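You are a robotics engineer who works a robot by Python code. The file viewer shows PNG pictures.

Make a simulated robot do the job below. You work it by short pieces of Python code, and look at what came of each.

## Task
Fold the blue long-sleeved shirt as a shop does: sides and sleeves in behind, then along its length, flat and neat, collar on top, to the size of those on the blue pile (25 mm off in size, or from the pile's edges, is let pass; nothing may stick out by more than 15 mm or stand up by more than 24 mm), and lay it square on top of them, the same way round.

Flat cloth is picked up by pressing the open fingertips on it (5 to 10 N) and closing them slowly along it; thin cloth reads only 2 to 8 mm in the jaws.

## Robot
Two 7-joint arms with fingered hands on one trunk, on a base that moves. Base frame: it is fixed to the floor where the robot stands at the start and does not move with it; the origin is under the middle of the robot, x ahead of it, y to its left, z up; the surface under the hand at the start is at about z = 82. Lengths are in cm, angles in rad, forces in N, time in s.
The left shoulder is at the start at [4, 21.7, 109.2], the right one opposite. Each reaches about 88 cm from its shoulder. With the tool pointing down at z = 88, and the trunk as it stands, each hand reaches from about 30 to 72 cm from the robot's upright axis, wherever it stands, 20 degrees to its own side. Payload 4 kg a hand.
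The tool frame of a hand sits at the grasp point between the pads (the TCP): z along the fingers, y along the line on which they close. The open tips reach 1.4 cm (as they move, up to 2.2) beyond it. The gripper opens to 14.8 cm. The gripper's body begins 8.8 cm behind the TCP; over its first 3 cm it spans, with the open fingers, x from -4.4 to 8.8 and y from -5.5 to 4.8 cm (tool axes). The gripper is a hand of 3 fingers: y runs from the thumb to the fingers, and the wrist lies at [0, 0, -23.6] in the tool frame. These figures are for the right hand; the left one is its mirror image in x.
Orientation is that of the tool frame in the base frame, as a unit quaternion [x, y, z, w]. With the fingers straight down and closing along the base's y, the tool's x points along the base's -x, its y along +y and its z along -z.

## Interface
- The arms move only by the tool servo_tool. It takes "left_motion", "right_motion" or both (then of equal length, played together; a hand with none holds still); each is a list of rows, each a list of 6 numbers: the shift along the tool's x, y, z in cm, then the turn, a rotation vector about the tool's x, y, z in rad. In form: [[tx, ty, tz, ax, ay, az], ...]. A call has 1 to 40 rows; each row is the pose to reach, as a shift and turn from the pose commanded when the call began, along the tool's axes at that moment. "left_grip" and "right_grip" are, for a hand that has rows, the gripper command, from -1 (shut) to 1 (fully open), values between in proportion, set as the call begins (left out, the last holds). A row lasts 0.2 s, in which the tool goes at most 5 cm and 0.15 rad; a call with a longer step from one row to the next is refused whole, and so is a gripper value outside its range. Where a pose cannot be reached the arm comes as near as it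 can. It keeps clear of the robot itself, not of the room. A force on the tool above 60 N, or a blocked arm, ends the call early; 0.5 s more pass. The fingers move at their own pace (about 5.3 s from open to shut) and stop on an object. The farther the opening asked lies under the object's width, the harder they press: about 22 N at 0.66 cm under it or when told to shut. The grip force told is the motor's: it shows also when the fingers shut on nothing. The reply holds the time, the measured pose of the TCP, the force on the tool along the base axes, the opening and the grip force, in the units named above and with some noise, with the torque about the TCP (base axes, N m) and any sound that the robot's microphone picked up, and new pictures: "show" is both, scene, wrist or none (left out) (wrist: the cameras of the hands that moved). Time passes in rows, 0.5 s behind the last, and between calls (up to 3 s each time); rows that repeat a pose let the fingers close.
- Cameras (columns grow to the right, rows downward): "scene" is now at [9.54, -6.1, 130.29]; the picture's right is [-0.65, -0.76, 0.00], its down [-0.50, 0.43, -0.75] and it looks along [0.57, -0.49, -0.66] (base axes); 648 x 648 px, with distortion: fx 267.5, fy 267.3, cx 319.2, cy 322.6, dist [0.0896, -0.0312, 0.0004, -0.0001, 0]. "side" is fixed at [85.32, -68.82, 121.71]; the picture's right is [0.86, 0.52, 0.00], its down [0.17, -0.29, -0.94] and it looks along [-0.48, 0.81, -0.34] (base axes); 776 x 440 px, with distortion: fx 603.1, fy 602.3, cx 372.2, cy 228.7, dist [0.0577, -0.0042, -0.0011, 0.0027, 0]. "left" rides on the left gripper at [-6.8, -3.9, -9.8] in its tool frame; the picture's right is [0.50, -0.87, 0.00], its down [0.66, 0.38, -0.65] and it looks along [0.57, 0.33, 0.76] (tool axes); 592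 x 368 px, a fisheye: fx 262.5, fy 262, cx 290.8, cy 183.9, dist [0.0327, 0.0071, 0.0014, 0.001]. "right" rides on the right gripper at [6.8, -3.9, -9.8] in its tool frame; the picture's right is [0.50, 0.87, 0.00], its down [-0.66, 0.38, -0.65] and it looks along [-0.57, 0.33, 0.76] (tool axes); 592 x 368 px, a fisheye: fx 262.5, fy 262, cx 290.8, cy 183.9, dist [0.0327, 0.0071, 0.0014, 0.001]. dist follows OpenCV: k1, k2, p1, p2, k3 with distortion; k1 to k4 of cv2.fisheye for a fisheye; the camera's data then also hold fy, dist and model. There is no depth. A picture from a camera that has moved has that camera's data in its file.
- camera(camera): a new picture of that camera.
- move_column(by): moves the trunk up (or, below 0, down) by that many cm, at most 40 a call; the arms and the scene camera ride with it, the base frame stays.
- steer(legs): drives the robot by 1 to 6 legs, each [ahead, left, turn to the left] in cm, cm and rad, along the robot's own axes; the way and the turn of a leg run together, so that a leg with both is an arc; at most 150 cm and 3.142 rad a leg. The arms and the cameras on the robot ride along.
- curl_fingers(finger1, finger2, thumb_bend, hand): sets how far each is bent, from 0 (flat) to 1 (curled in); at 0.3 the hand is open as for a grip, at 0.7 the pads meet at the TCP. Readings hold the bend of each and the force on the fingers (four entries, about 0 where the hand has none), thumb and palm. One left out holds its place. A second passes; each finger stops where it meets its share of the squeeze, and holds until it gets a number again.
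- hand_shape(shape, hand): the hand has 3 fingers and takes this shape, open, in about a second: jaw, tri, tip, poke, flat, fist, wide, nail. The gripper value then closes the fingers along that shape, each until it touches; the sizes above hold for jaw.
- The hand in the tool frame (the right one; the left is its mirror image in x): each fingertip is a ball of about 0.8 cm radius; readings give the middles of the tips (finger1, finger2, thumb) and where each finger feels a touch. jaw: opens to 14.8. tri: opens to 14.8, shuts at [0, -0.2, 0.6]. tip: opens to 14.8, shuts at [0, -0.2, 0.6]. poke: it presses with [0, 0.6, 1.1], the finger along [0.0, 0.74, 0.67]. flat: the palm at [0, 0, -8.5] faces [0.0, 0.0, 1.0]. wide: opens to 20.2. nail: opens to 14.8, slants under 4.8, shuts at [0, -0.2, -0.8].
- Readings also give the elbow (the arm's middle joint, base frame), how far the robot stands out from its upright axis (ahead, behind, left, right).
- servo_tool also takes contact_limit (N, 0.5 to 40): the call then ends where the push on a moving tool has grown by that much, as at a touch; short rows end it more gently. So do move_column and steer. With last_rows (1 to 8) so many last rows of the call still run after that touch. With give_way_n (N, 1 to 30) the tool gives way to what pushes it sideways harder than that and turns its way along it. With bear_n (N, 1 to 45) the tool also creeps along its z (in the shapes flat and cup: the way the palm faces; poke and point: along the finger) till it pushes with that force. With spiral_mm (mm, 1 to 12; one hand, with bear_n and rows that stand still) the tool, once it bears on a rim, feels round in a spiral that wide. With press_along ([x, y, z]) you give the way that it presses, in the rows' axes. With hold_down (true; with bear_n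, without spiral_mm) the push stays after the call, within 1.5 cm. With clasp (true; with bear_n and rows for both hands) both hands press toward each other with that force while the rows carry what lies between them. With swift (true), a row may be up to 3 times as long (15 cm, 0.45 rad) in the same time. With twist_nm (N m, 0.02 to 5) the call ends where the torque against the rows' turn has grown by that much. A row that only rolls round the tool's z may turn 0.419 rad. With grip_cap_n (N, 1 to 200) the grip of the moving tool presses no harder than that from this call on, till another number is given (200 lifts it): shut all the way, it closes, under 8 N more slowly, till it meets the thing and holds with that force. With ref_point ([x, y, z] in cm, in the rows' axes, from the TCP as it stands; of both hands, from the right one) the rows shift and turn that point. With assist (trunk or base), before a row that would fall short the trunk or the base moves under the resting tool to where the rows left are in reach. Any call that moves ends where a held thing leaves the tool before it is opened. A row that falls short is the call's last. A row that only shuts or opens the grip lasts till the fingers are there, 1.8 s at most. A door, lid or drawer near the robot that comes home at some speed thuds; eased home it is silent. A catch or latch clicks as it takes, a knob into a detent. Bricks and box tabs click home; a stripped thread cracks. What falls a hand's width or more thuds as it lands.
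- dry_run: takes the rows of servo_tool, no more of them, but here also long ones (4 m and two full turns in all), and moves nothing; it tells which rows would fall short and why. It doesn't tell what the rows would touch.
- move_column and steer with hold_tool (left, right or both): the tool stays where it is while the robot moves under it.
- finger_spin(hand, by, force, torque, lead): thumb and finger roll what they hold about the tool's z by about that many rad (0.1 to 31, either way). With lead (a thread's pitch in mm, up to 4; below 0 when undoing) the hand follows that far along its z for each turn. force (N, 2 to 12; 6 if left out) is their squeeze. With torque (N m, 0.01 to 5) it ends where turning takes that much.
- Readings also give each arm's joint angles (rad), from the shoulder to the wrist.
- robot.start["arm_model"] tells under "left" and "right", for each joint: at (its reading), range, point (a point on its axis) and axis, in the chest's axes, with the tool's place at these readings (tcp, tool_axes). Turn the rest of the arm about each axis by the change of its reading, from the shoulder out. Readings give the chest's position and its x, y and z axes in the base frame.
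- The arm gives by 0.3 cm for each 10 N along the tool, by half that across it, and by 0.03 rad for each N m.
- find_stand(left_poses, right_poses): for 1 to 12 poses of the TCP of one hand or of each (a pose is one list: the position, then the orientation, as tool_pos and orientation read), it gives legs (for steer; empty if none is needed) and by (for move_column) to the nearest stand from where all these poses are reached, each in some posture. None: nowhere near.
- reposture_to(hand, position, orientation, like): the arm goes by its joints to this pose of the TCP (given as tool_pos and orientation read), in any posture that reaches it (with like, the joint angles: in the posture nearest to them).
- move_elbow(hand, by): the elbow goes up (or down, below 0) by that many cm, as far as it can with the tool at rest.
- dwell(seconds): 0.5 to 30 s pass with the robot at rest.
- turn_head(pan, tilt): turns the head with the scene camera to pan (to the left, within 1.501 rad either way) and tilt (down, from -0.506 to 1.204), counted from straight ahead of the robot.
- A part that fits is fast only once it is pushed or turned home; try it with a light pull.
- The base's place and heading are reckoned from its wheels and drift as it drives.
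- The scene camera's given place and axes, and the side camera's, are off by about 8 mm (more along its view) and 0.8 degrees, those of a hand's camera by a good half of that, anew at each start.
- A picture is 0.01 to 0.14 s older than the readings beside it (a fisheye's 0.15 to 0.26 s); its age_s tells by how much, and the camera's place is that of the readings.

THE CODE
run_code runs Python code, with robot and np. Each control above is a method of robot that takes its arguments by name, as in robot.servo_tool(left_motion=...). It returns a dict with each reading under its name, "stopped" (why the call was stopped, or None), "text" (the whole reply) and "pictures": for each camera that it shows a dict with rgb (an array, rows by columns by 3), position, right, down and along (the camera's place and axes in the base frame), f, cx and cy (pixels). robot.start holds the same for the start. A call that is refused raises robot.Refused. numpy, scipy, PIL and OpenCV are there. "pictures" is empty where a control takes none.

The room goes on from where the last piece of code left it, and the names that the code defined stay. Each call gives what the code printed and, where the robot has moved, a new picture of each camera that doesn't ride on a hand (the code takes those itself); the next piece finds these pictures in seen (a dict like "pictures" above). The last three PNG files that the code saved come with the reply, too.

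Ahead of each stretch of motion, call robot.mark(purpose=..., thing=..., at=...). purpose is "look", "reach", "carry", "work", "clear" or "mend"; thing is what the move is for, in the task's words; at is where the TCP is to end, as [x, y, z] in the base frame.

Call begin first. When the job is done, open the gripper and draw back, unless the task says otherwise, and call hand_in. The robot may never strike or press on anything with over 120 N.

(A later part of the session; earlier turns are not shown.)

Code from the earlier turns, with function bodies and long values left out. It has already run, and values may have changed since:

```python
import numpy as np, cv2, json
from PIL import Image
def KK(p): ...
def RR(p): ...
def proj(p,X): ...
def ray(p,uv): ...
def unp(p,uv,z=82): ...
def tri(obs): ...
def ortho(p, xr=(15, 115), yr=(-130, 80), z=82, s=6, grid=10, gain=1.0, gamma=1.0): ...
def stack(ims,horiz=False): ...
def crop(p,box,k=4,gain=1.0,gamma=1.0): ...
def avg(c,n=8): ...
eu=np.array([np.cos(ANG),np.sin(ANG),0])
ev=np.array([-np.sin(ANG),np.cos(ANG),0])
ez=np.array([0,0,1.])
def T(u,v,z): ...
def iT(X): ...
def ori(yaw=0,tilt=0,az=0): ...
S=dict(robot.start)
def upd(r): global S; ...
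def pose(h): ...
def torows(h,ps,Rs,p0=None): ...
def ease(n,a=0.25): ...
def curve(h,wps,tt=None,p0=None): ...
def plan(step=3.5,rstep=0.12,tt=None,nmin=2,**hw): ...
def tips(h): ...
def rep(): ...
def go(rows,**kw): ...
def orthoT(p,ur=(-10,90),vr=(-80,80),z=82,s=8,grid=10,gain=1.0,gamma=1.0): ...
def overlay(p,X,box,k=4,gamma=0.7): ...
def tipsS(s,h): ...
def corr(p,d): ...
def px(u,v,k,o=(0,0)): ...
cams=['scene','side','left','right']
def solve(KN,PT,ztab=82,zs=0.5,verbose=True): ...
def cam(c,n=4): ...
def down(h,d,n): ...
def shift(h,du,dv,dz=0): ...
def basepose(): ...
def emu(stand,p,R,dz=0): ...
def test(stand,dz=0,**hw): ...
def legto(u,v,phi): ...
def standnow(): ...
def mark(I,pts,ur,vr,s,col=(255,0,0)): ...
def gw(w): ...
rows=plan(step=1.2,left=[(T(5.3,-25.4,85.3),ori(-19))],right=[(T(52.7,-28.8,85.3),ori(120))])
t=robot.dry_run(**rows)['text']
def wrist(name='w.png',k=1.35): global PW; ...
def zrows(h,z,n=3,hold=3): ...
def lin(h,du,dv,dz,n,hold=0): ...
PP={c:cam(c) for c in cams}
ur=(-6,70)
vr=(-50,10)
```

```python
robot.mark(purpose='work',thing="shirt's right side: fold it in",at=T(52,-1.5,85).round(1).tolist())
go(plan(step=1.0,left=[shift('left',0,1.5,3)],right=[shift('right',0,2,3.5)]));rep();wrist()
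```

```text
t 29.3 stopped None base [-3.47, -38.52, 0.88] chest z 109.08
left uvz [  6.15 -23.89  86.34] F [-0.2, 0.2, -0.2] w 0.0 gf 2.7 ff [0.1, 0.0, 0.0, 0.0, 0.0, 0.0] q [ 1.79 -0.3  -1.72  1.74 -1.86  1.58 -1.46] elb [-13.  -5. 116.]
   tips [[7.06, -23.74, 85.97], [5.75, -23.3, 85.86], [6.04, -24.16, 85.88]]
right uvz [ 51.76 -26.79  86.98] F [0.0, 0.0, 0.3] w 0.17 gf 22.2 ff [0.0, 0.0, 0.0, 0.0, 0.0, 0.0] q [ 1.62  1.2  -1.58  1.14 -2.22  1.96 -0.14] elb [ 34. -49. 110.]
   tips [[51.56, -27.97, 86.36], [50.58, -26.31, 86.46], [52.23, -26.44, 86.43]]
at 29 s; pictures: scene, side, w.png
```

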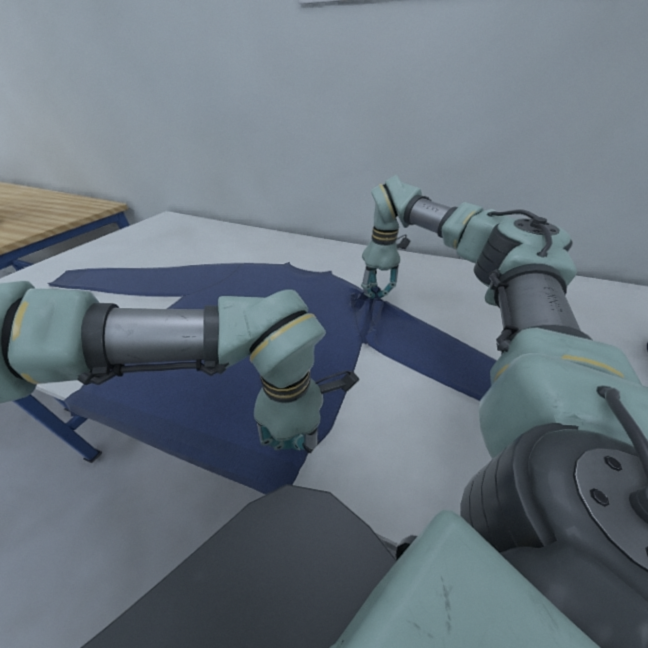

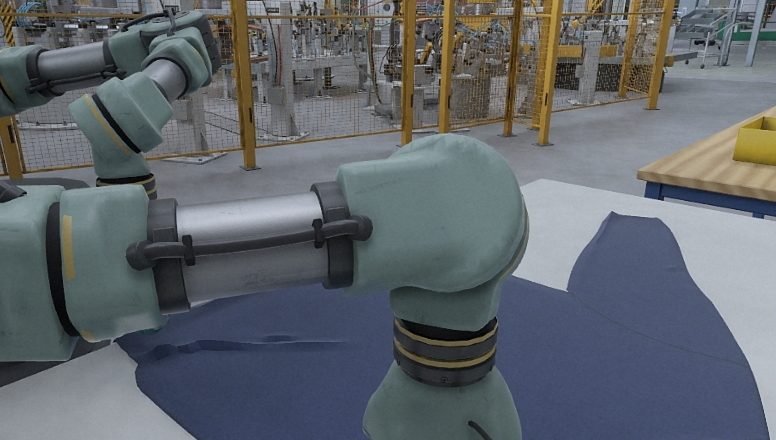

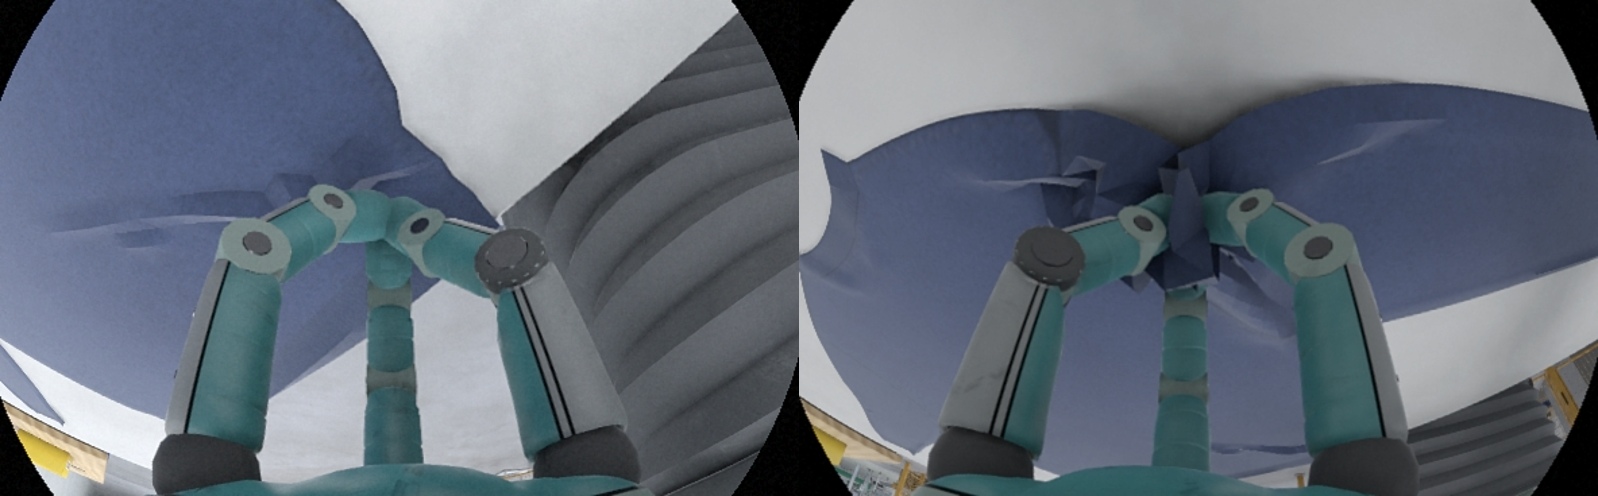

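```python
PP={c:cam(c) for c in cams}
ur=(-6,34);vr=(-36,0)
stack([orthoT(PP[c],ur=ur,vr=vr,s=14,grid=2,z=82.3,gamma=0.8,gain=1.2) for c in ['scene','left','side']],True).save('c.png')
```

```text
at 29 s; pictures: c.png
```

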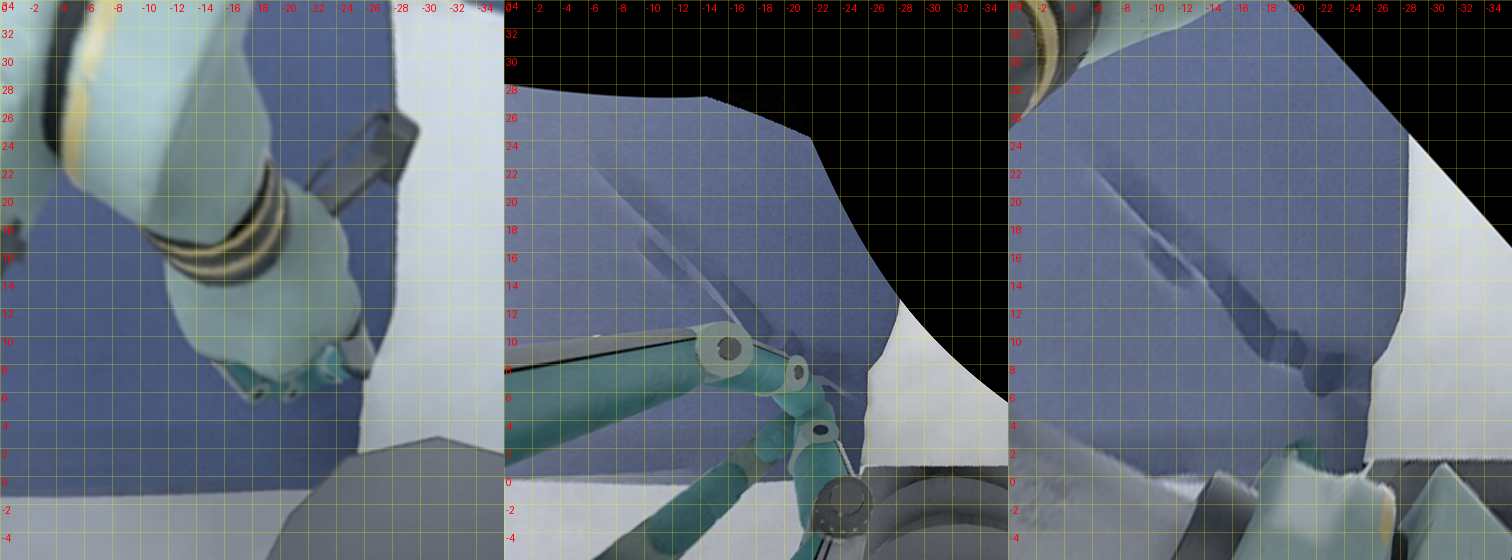

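```python
robot.mark(purpose='mend',thing="shirt's right hem corner: pinch again",at=T(5.9,-23,83.6).round(1).tolist())
rows=plan(step=1.0,rstep=0.1,left=[(T(5.9,-23.0,85.0),ori(-69))])
t=robot.dry_run(**rows)['text'];print(len(rows['left_motion']),t)
if 'every row' in t:
    go(rows,left_grip=gw(5.7));rep()
    go({'left_motion':zrows('left',83.8)},bear_n=7);rep()
    wrist('w0.png')
    go({'left_motion':lin('left',0.5,0,0,9,3)},bear_n=7,left_grip=-1);rep()
    wrist()
```

```text
11 every row is in reach
left fingertips at the last pose, as now bent (base frame): [[29.2, -27.4, 84.6], [29.1, -26.0, 84.5], [28.4, -26.7, 84.5]]
t 32.2 stopped None base [-3.46, -38.52, 0.88] chest z 109.08
left uvz [  5.95 -22.96  85.06] F [0.4, -0.1, 0.5] w 5.62 gf 0.1 ff [0.0, 0.0, 0.0, 0.0, 0.0, 0.0] q [ 1.83 -0.29 -1.79  1.74 -1.79  1.47 -2.32] elb [-14.  -5. 117.]
   tips [[8.79, -25.3, 84.55], [6.56, -19.41, 84.44], [2.51, -24.35, 84.43]]
right uvz [ 51.75 -26.77  86.98] F [-0.2, 0.1, 0.2] w 0.17 gf 21.5 ff [0.1, 0.0, 0.0, 0.0, 0.0, 0.1] q [ 1.62  1.2  -1.58  1.14 -2.22  1.96 -0.14] elb [ 34. -49. 110.]
   tips [[51.56, -27.95, 86.36], [50.57, -26.29, 86.46], [52.22, -26.42, 86.43]]
t 34.0 stopped None base [-3.46, -38.52, 0.88] chest z 109.08
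left uvz [  5.99 -22.97  83.62] F [-0.4, -0.1, 6.8] w 5.69 gf 0.1 ff [0.0, 0.1, 0.0, 0.0, 0.0, 0.1] q [ 1.81 -0.3  -1.82  1.74 -1.82  1.45 -2.3 ] elb [-13.  -5. 116.]
   tips [[8.79, -25.26, 83.0], [6.53, -19.33, 83.07], [2.67, -24.27, 82.97]]
right uvz [ 51.71 -26.8   86.98] F [0.1, 0.5, 0.1] w 0.17 gf 21.5 ff [0.0, 0.0, 0.1, 0.0, 0.0, 0.1] q [ 1.62  1.2  -1.58  1.14 -2.22  1.96 -0.14] elb [ 34. -49. 110.]
   tips [[51.52, -27.98, 86.36], [50.53, -26.32, 86.46], [52.18, -26.45, 86.43]]
t 40.0 stopped None base [-3.46, -38.52, 0.88] chest z 109.08
left uvz [  6.45 -22.98  83.66] F [-1.1, -0.2, 8.0] w 0.25 gf 22.0 ff [0.0, 0.1, 0.0, 0.0, 0.0, 0.1] q [ 1.8  -0.3  -1.82  1.72 -1.81  1.45 -2.31] elb [-13.  -5. 116.]
   tips [[7.59, -23.62, 83.09], [6.73, -21.6, 83.19], [6.03, -23.06, 83.07]]
right uvz [ 51.69 -26.79  86.98] F [-0.3, 0.5, -0.1] w 0.16 gf 22.2 ff [0.0, 0.0, 0.0, 0.1, 0.0, 0.0] q [ 1.61  1.2  -1.58  1.14 -2.22  1.96 -0.14] elb [ 34. -49. 110.]
   tips [[51.41, -27.88, 86.35], [50.51, -26.3, 86.46], [52.15, -26.43, 86.43]]
at 40 s; pictures: scene, side, w0.png, w.png
```

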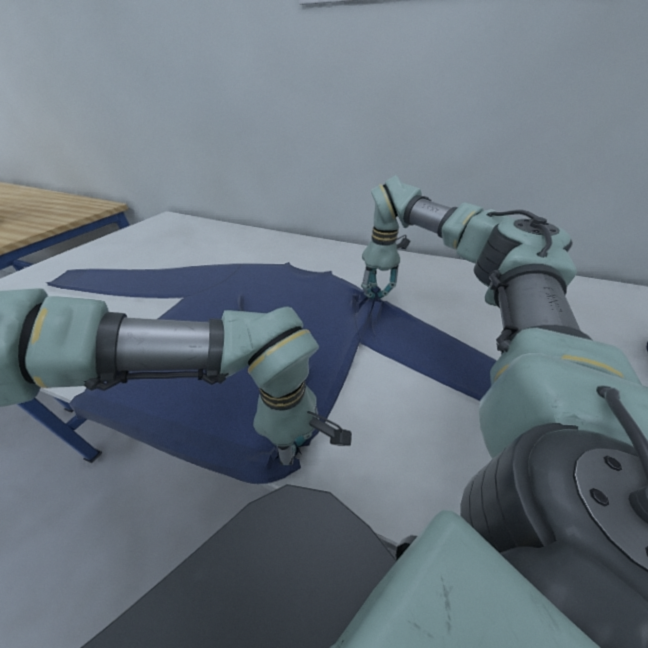

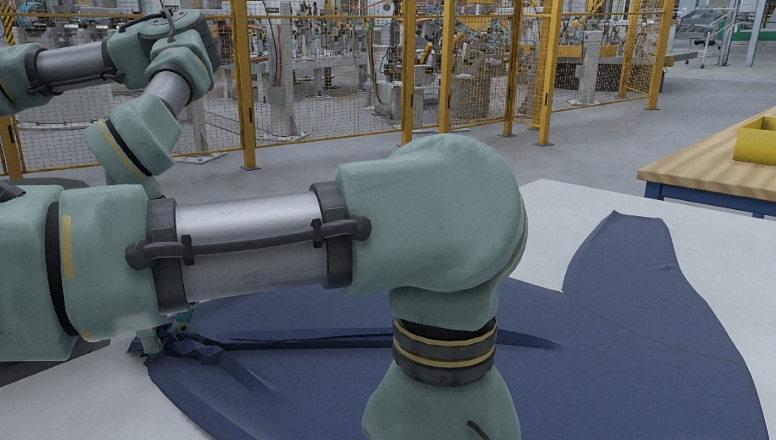

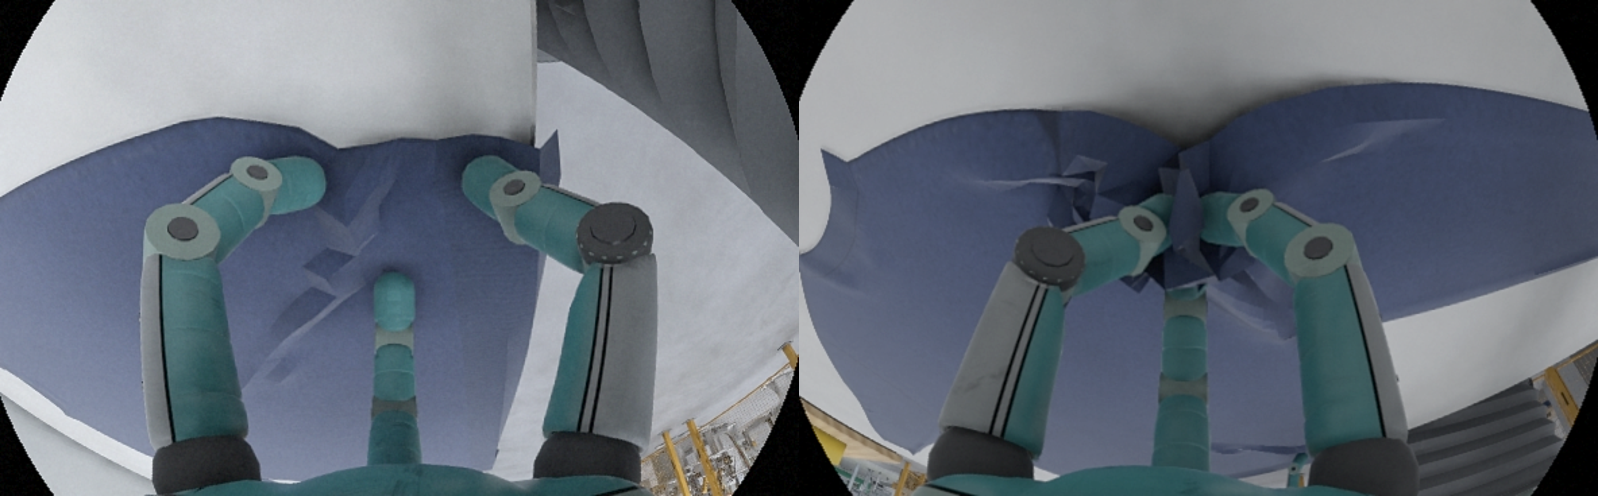

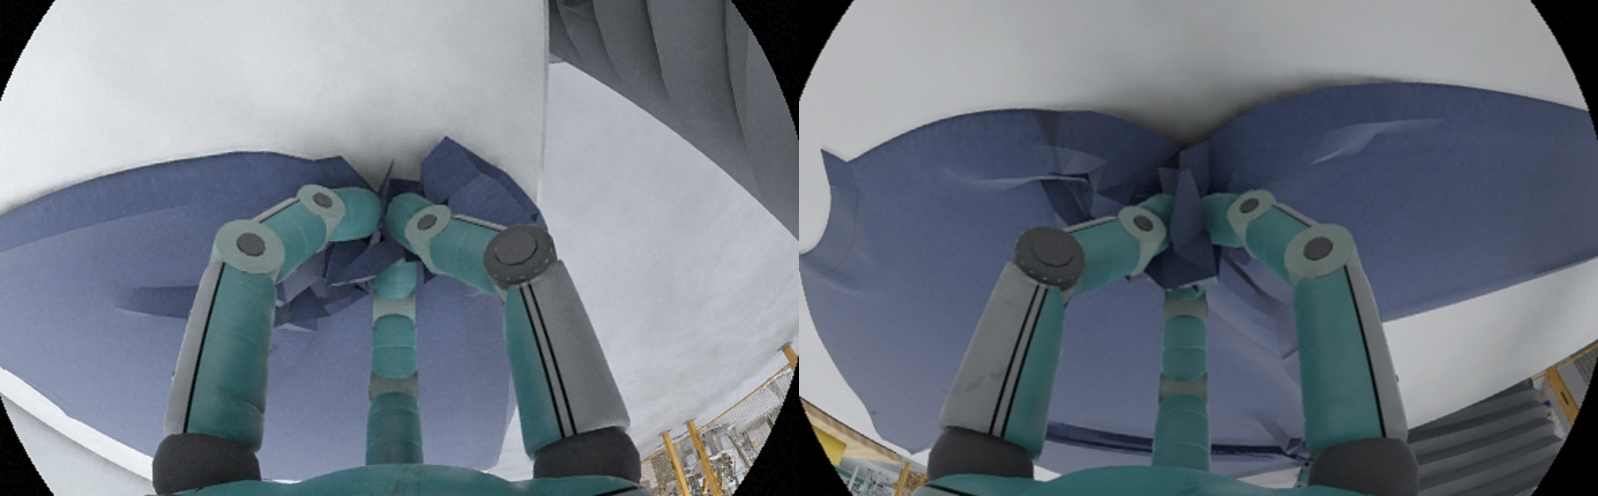

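```python
def tops(name='c.png',ur=(-6,70),vr=(-40,35),s=7,cs=('scene','left','right','side'),z=82.3,grid=5,n=3):
    global PP
    PP={c:cam(c,n) for c in cs}
    ims=[orthoT(PP[c],ur=ur,vr=vr,s=s,grid=grid,z=z,gamma=0.75,gain=1.25) for c in cs]
    (stack([stack(ims[:2],True),stack(ims[2:],True)]) if len(ims)==4 else stack(ims,True)).save(name)
tops(s=8)
```

```text
at 40 s; pictures: c.png
```

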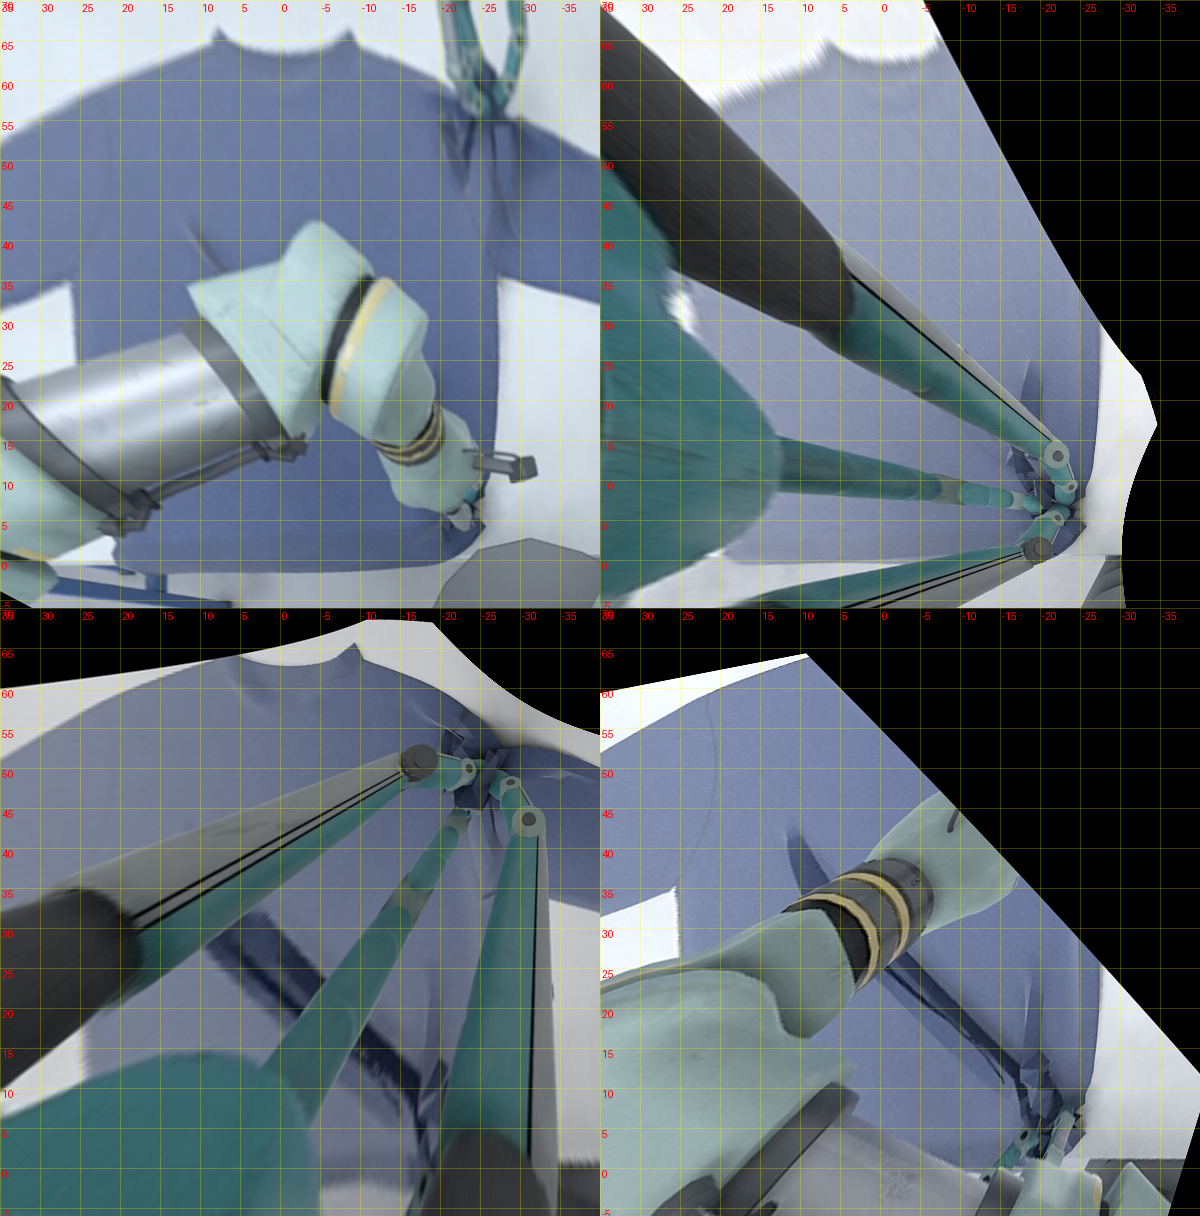

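```python
robot.mark(purpose='work',thing="shirt's right side: fold it in",at=T(53,-1.5,85).round(1).tolist())
Lw=[(T(5.3,-20,88),ori(-69,5,270)),(T(5,-14.5,91),ori(-69,15,270)),(T(5,-9,89.3),ori(-69,26,270))]
Rw=[(T(52.3,-23,90.5),ori(120,3,35)),(T(53,-15,94),ori(120,12,35)),(T(53,-7,91),ori(120,22,38))]
rows=plan(step=1.8,tt=[0.26,0.63,1],left=Lw,right=Rw)
t=robot.dry_run(**rows)['text'];print(len(rows['left_motion']),t)
print(test(standnow(),left=Lw+[(T(5,-4,85),ori(-69,35,270))],right=Rw+[(T(53,0,85),ori(120,30,40))]))
if 'every row' in t:
    go(rows);rep();wrist();tops(s=8)
```

```text
18 left hand would fall short: row 15, 16, 17, 18 (row 15: joint 7 at its end (1 is at the shoulder); short by 0.5 cm and 0.017 rad; another posture of the arm reaches the last pose; with assist the robot looks for a place from which the rows are in reach)
left fingertips at the last pose, as now bent (base frame): [[31.5, -13.8, 88.8], [31.1, -11.8, 88.0], [30.2, -13.1, 88.6]]
right fingertips at the last pose, as now bent (base frame): [[77.9, -21.5, 90.1], [77.3, -19.8, 90.3], [78.9, -20.3, 90.6]]
left hand would fall short: row 3, 4 (row 3: joint 7 at its end (1 is at the shoulder); short by 1.8 cm and 0.07 rad; another posture of the arm reaches the last pose; with assist the robot looks for a place from which the rows are in reach)
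at 40 s; pictures: scene, side
```

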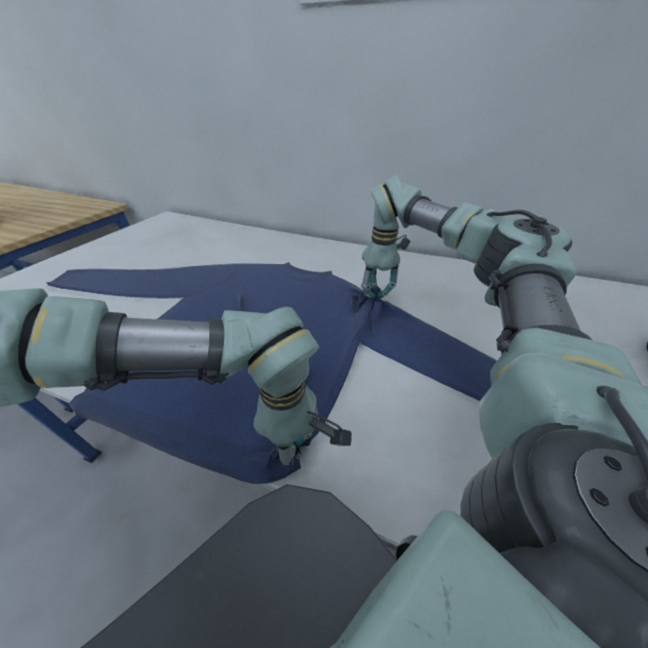

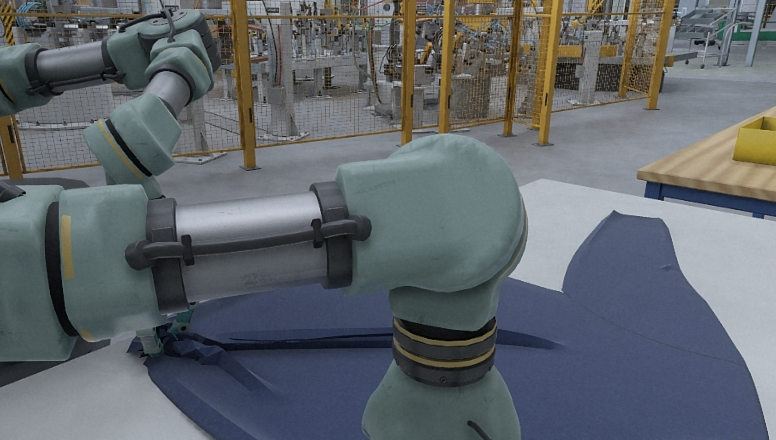

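```python
for az,ti,yw in [(270,20,-69),(300,30,-69),(320,30,-69),(300,30,-60),(270,30,-50),(290,25,-62)]:
    Lw=[(T(5.3,-20,88),ori(-69,ti*.15,az)),(T(5,-14.5,91),ori((-69+yw)/2,ti*.45,az)),(T(5,-9,89.3),ori(yw,ti*.75,az)),(T(5,-3,85),ori(yw,ti,az))]
    print(az,ti,yw,test(standnow(),left=Lw,right=Rw+[(T(53,0,85),ori(120,30,40))]))
```

```text
270 20 -69 left hand would fall short: row 4 (row 4: joint 7 at its end (1 is at the shoulder); short by 6.0 cm and 0.087 rad; another posture of the arm reaches the last pose; with assist the robot looks for a place from which the rows are in reach)
300 30 -69 left hand would fall short: row 4 (row 4: joint 7 at its end (1 is at the shoulder); short by 4.0 cm and 0.07 rad; another posture of the arm reaches the last pose; with assist the robot looks for a place from which the rows are in reach)
320 30 -69 every row is in reach
300 30 -60 every row is in reach
270 30 -50 left hand would fall short: row 4 (row 4: joint 7 at its end (1 is at the shoulder); short by 1.9 cm and 0.035 rad; another posture of the arm reaches the last pose; with assist the robot looks for a place from which the rows are in reach)
290 25 -62 left hand would fall short: row 4 (row 4: joint 7 at its end (1 is at the shoulder); short by 1.8 cm and 0.035 rad; another posture of the arm reaches the last pose; with assist the robot looks for a place from which the rows are in reach)
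at 40 s; pictures: scene, side
```

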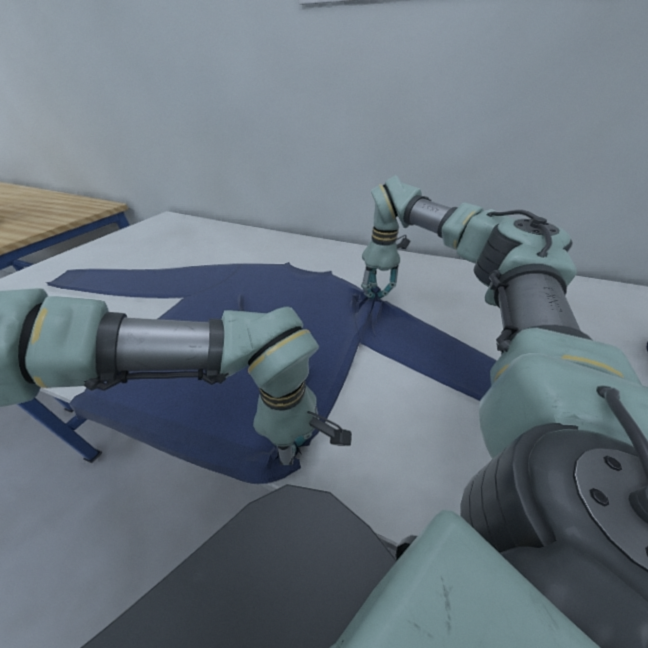

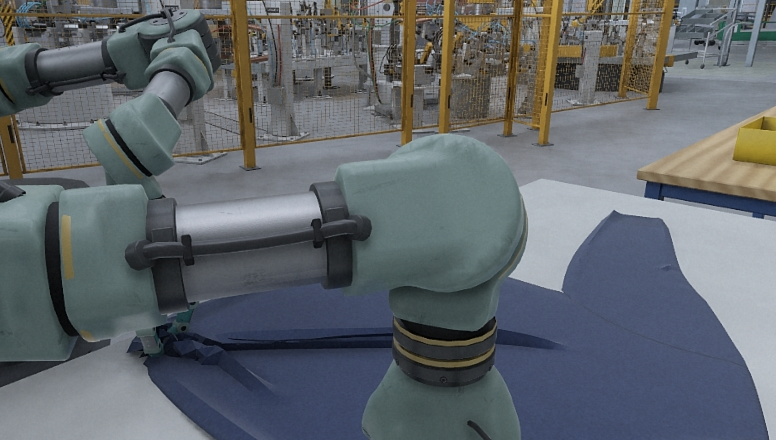

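```python
Lw=[(T(5.3,-20,88),ori(-68,5,320)),(T(5,-14.5,91),ori(-65,14,320)),(T(5,-9,89.3),ori(-62,23,320))]
rows=plan(step=1.8,tt=[0.26,0.63,1],left=Lw,right=Rw)
t=robot.dry_run(**rows)['text'];print(len(rows['left_motion']),t[:100])
if 'every row' in t:
    go(rows);rep();wrist();tops(s=8)
```

```text
18 every row is in reach
left fingertips at the last pose, as now bent (base frame): [[31.8, -13.6, 89.
t 44.1 stopped None base [-3.46, -38.52, 0.88] chest z 109.08
left uvz [ 5.05 -8.98 89.09] F [3.6, -0.5, -0.7] w 0.24 gf 22.2 ff [0.0, 0.0, 0.1, 0.0, 0.1, 0.0] q [ 1.71  0.21 -1.68  1.78 -1.71  1.27 -2.58] elb [-28.   6. 114.]
   tips [[6.35, -9.57, 89.04], [5.34, -7.74, 88.34], [4.82, -9.27, 88.46]]
right uvz [53.07 -6.94 90.98] F [-2.0, -0.1, -0.1] w 0.14 gf 21.8 ff [0.0, 0.1, 0.0, 0.0, 0.1, 0.1] q [ 1.58  0.87 -1.42  0.97 -2.33  1.64  0.18] elb [ 33. -37. 110.]
   tips [[53.02, -7.85, 90.06], [52.07, -6.31, 90.28], [53.66, -6.49, 90.69]]
at 44 s; pictures: scene, side, w.png, c.png
```

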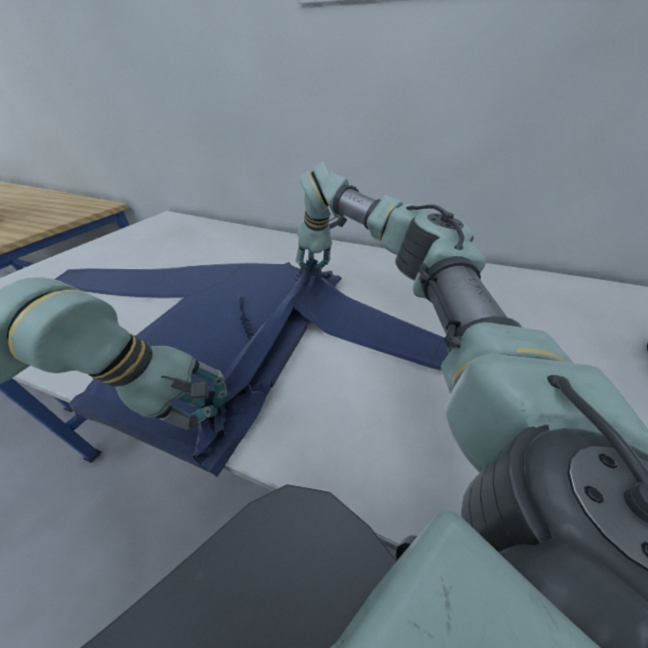

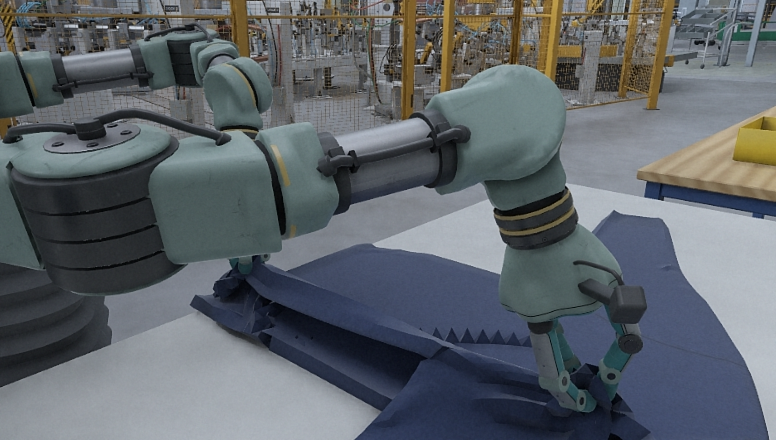

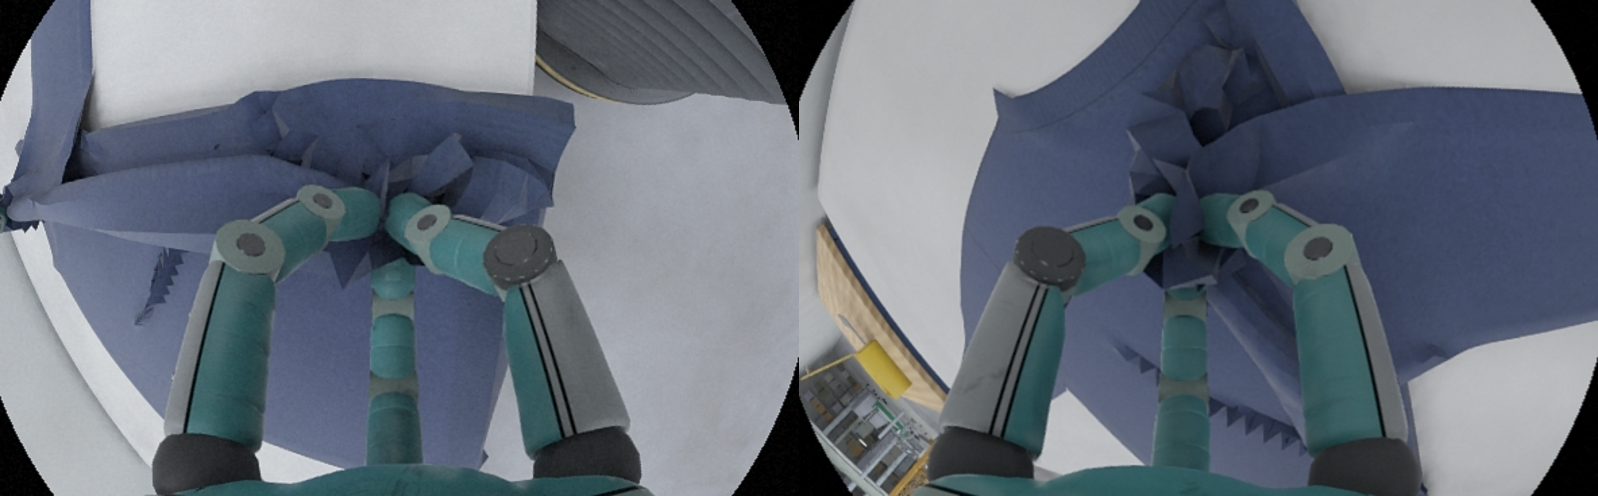

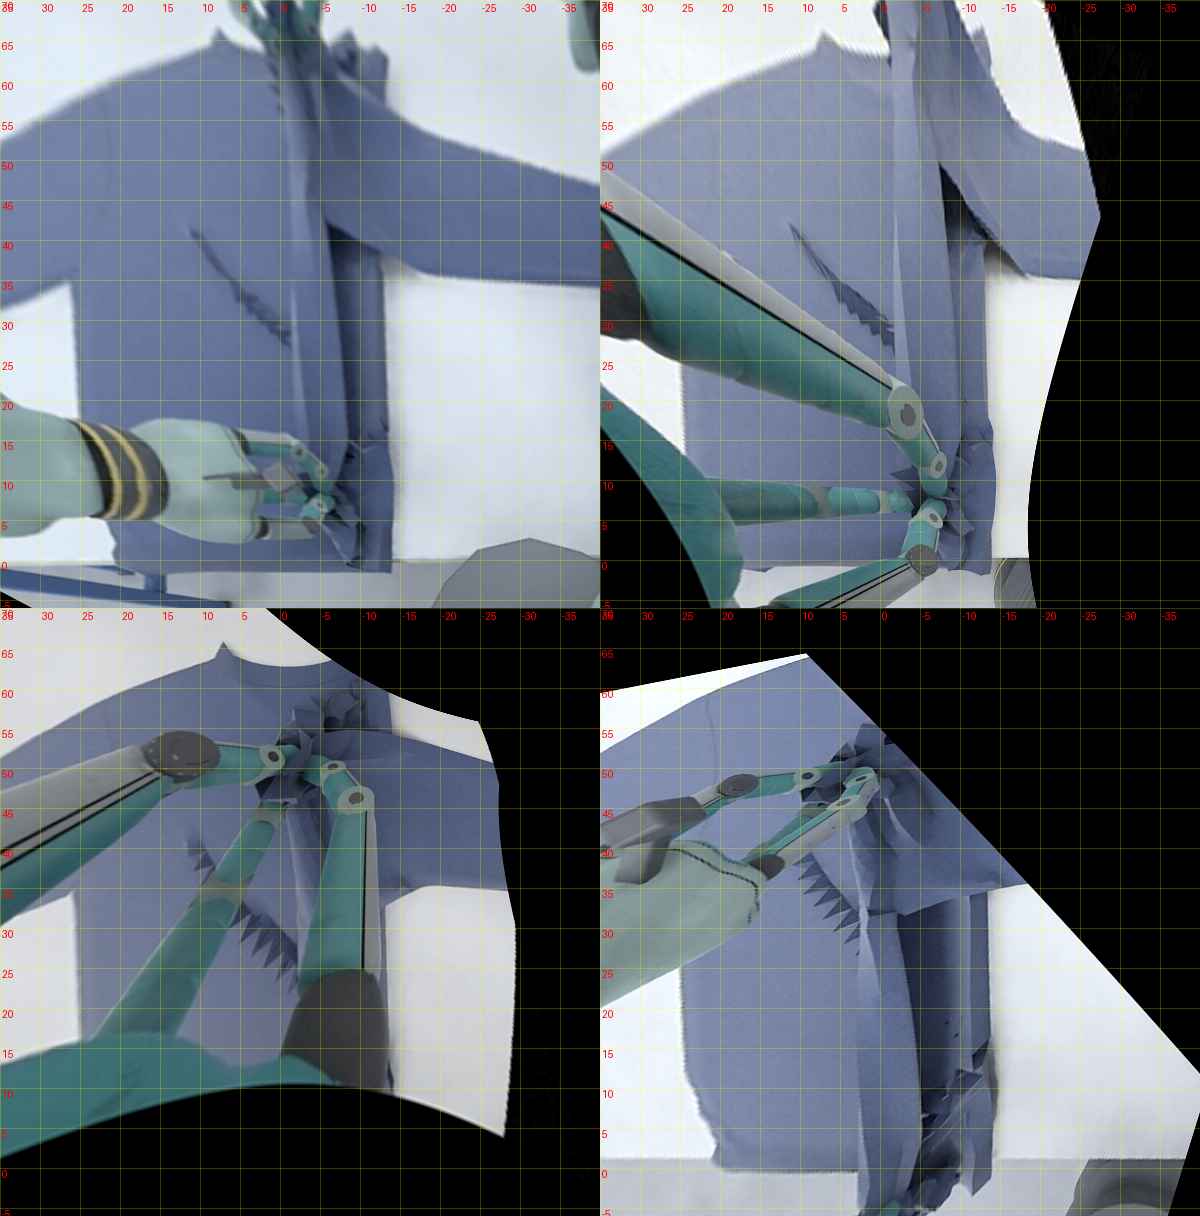

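```python
Lw=[(T(5.2,-6.8,87.2),ori(-62,27,320)),(T(5.3,-5.5,84.8),ori(-62,30,320))]
Rw=[(T(53,-4,88),ori(120,26,39)),(T(52.8,-2.5,84.8),ori(120,28,40))]
rows=plan(step=1.2,tt=[0.52,1],left=Lw,right=Rw)
t=robot.dry_run(**rows)['text'];print(len(rows['left_motion']),t[:100])
if 'every row' in t:
    go(rows);rep();wrist();tops(s=8)
```

```text
9 every row is in reach
left fingertips at the last pose, as now bent (base frame): [[32.7, -10.3, 84.
t 46.6 stopped None base [-3.46, -38.52, 0.88] chest z 109.08
left uvz [ 5.25 -5.5  84.72] F [2.9, -1.1, -0.1] w 0.24 gf 21.3 ff [0.0, 0.0, 0.0, 0.0, 0.0, 0.0] q [ 1.56  0.3  -1.67  1.71 -1.7   1.15 -2.72] elb [-31.   7. 108.]
   tips [[6.55, -6.08, 84.85], [5.56, -4.41, 83.92], [5.1, -5.83, 84.09]]
right uvz [52.77 -2.55 84.86] F [-1.9, -0.1, 1.4] w 0.14 gf 21.9 ff [0.1, 0.0, 0.0, 0.0, 0.0, 0.0] q [ 1.42  0.81 -1.36  0.96 -2.37  1.39  0.36] elb [ 32. -35. 106.]
   tips [[52.8, -3.39, 83.87], [51.94, -1.79, 84.14], [53.39, -2.08, 84.65]]
at 47 s; pictures: scene, side, w.png, c.png
```

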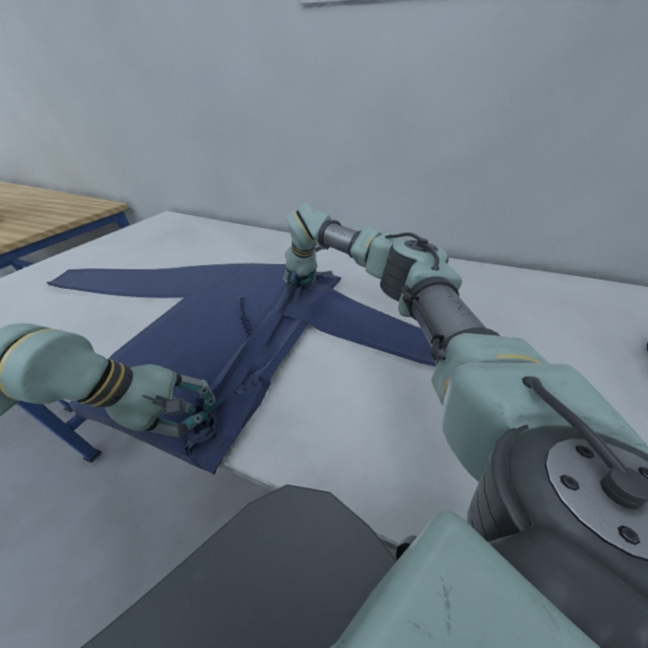

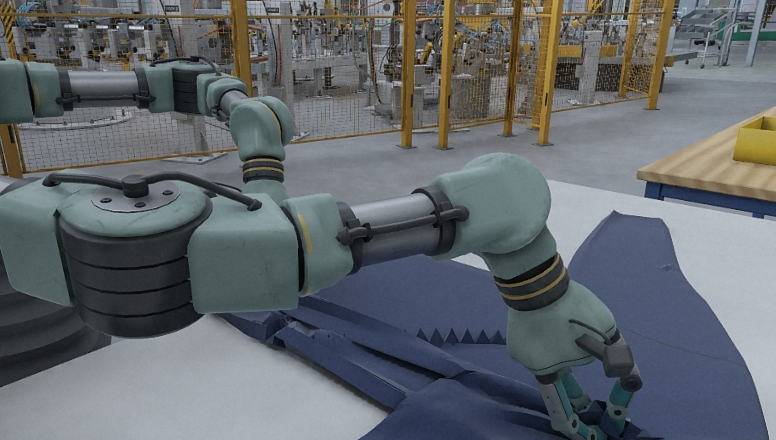

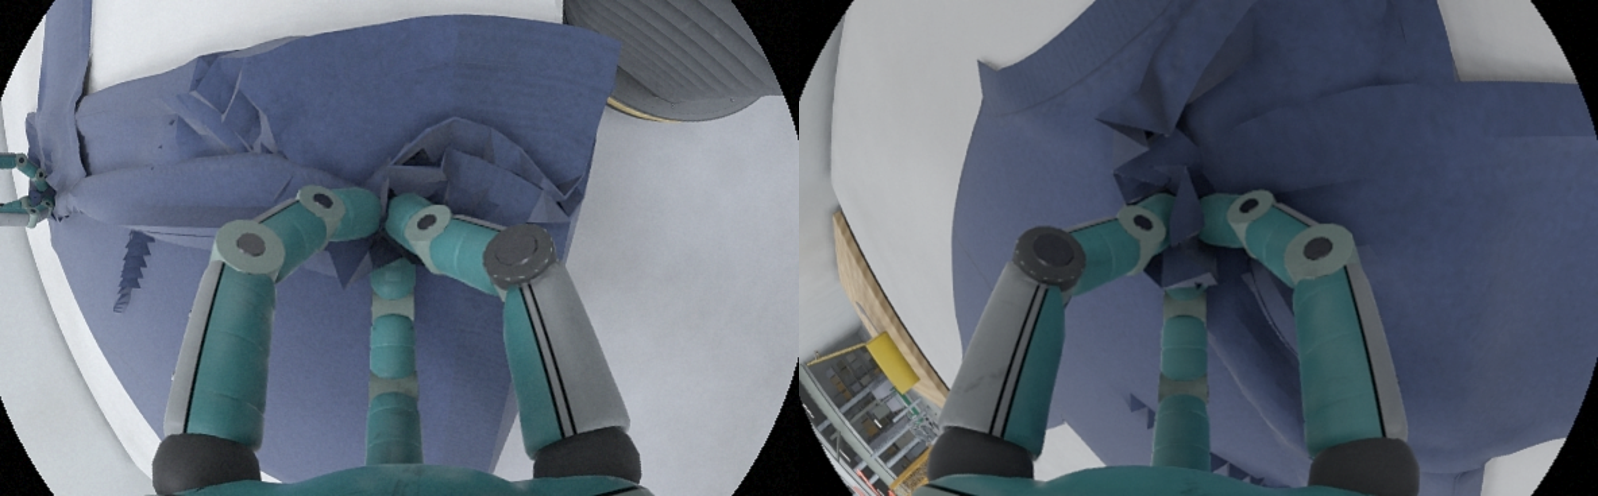

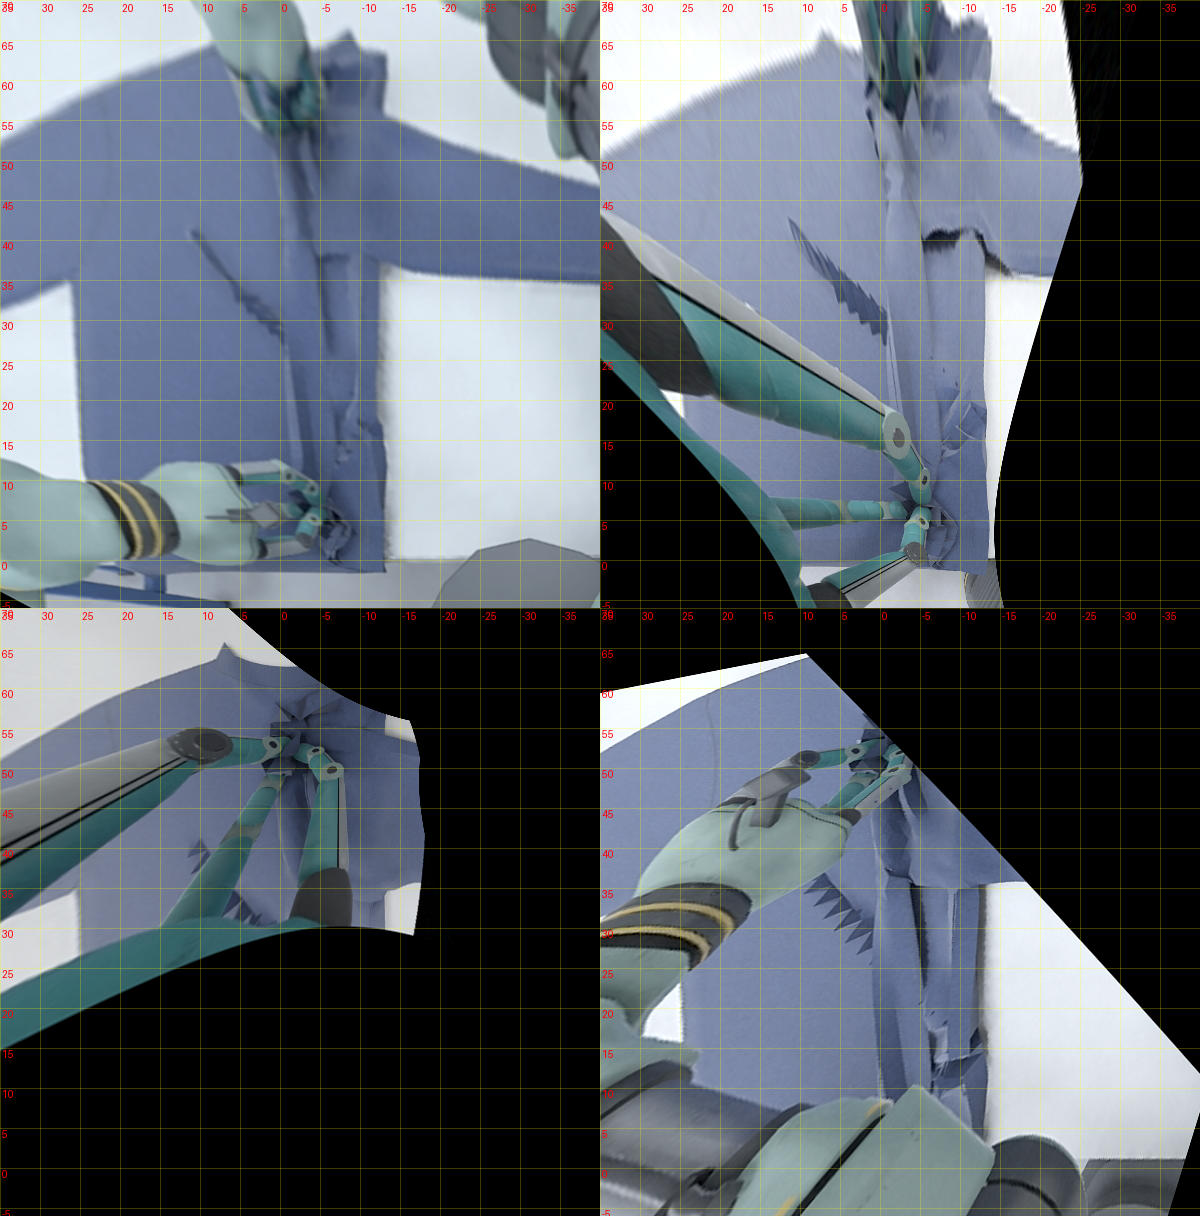

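```python
robot.mark(purpose='clear',thing="shirt's right side",at=T(50,-6,93).round(1).tolist())
def seq(h,pts,Rs=None):
    p,R=pose(h); return torows(h,[p+a*eu+b*ev+c*ez for a,b,c in pts],Rs or [R]*len(pts))
zz=[0,0.1,0.3,0.6,1.0,1.6,2.5,3.7,5.2,6.6,7.6,8]
go({'left_motion':seq('left',[(0,0.25*z,z) for z in zz]),'right_motion':seq('right',[(-0.2*z,-0.3*z,z) for z in zz])},left_grip=gw(5.5),right_grip=gw(5.5))
rep();wrist();tops(s=7,vr=(-55,35))
```

```text
t 50.1 stopped None base [-3.46, -38.52, 0.88] chest z 109.08
left uvz [ 5.23 -3.54 92.72] F [1.7, 0.0, -1.3] w 5.52 gf 0.1 ff [0.0, 0.0, 0.0, 0.0, 0.1, 0.0] q [ 1.68  0.32 -1.6   1.66 -1.58  1.29 -2.83] elb [-32.   7. 113.]
   tips [[8.09, -5.23, 94.01], [5.75, -0.32, 91.04], [2.58, -5.46, 91.53]]
right uvz [51.19 -4.92 92.73] F [0.2, 0.8, -0.3] w 5.48 gf 0.0 ff [0.0, 0.0, 0.0, 0.0, 0.0, 0.0] q [ 1.58  0.91 -1.4   1.16 -2.4   1.59  0.36] elb [ 33. -39. 110.]
   tips [[51.6, -8.12, 91.07], [48.41, -2.87, 91.57], [54.23, -3.23, 93.87]]
at 50 s; pictures: scene, side, w.png, c.png
```

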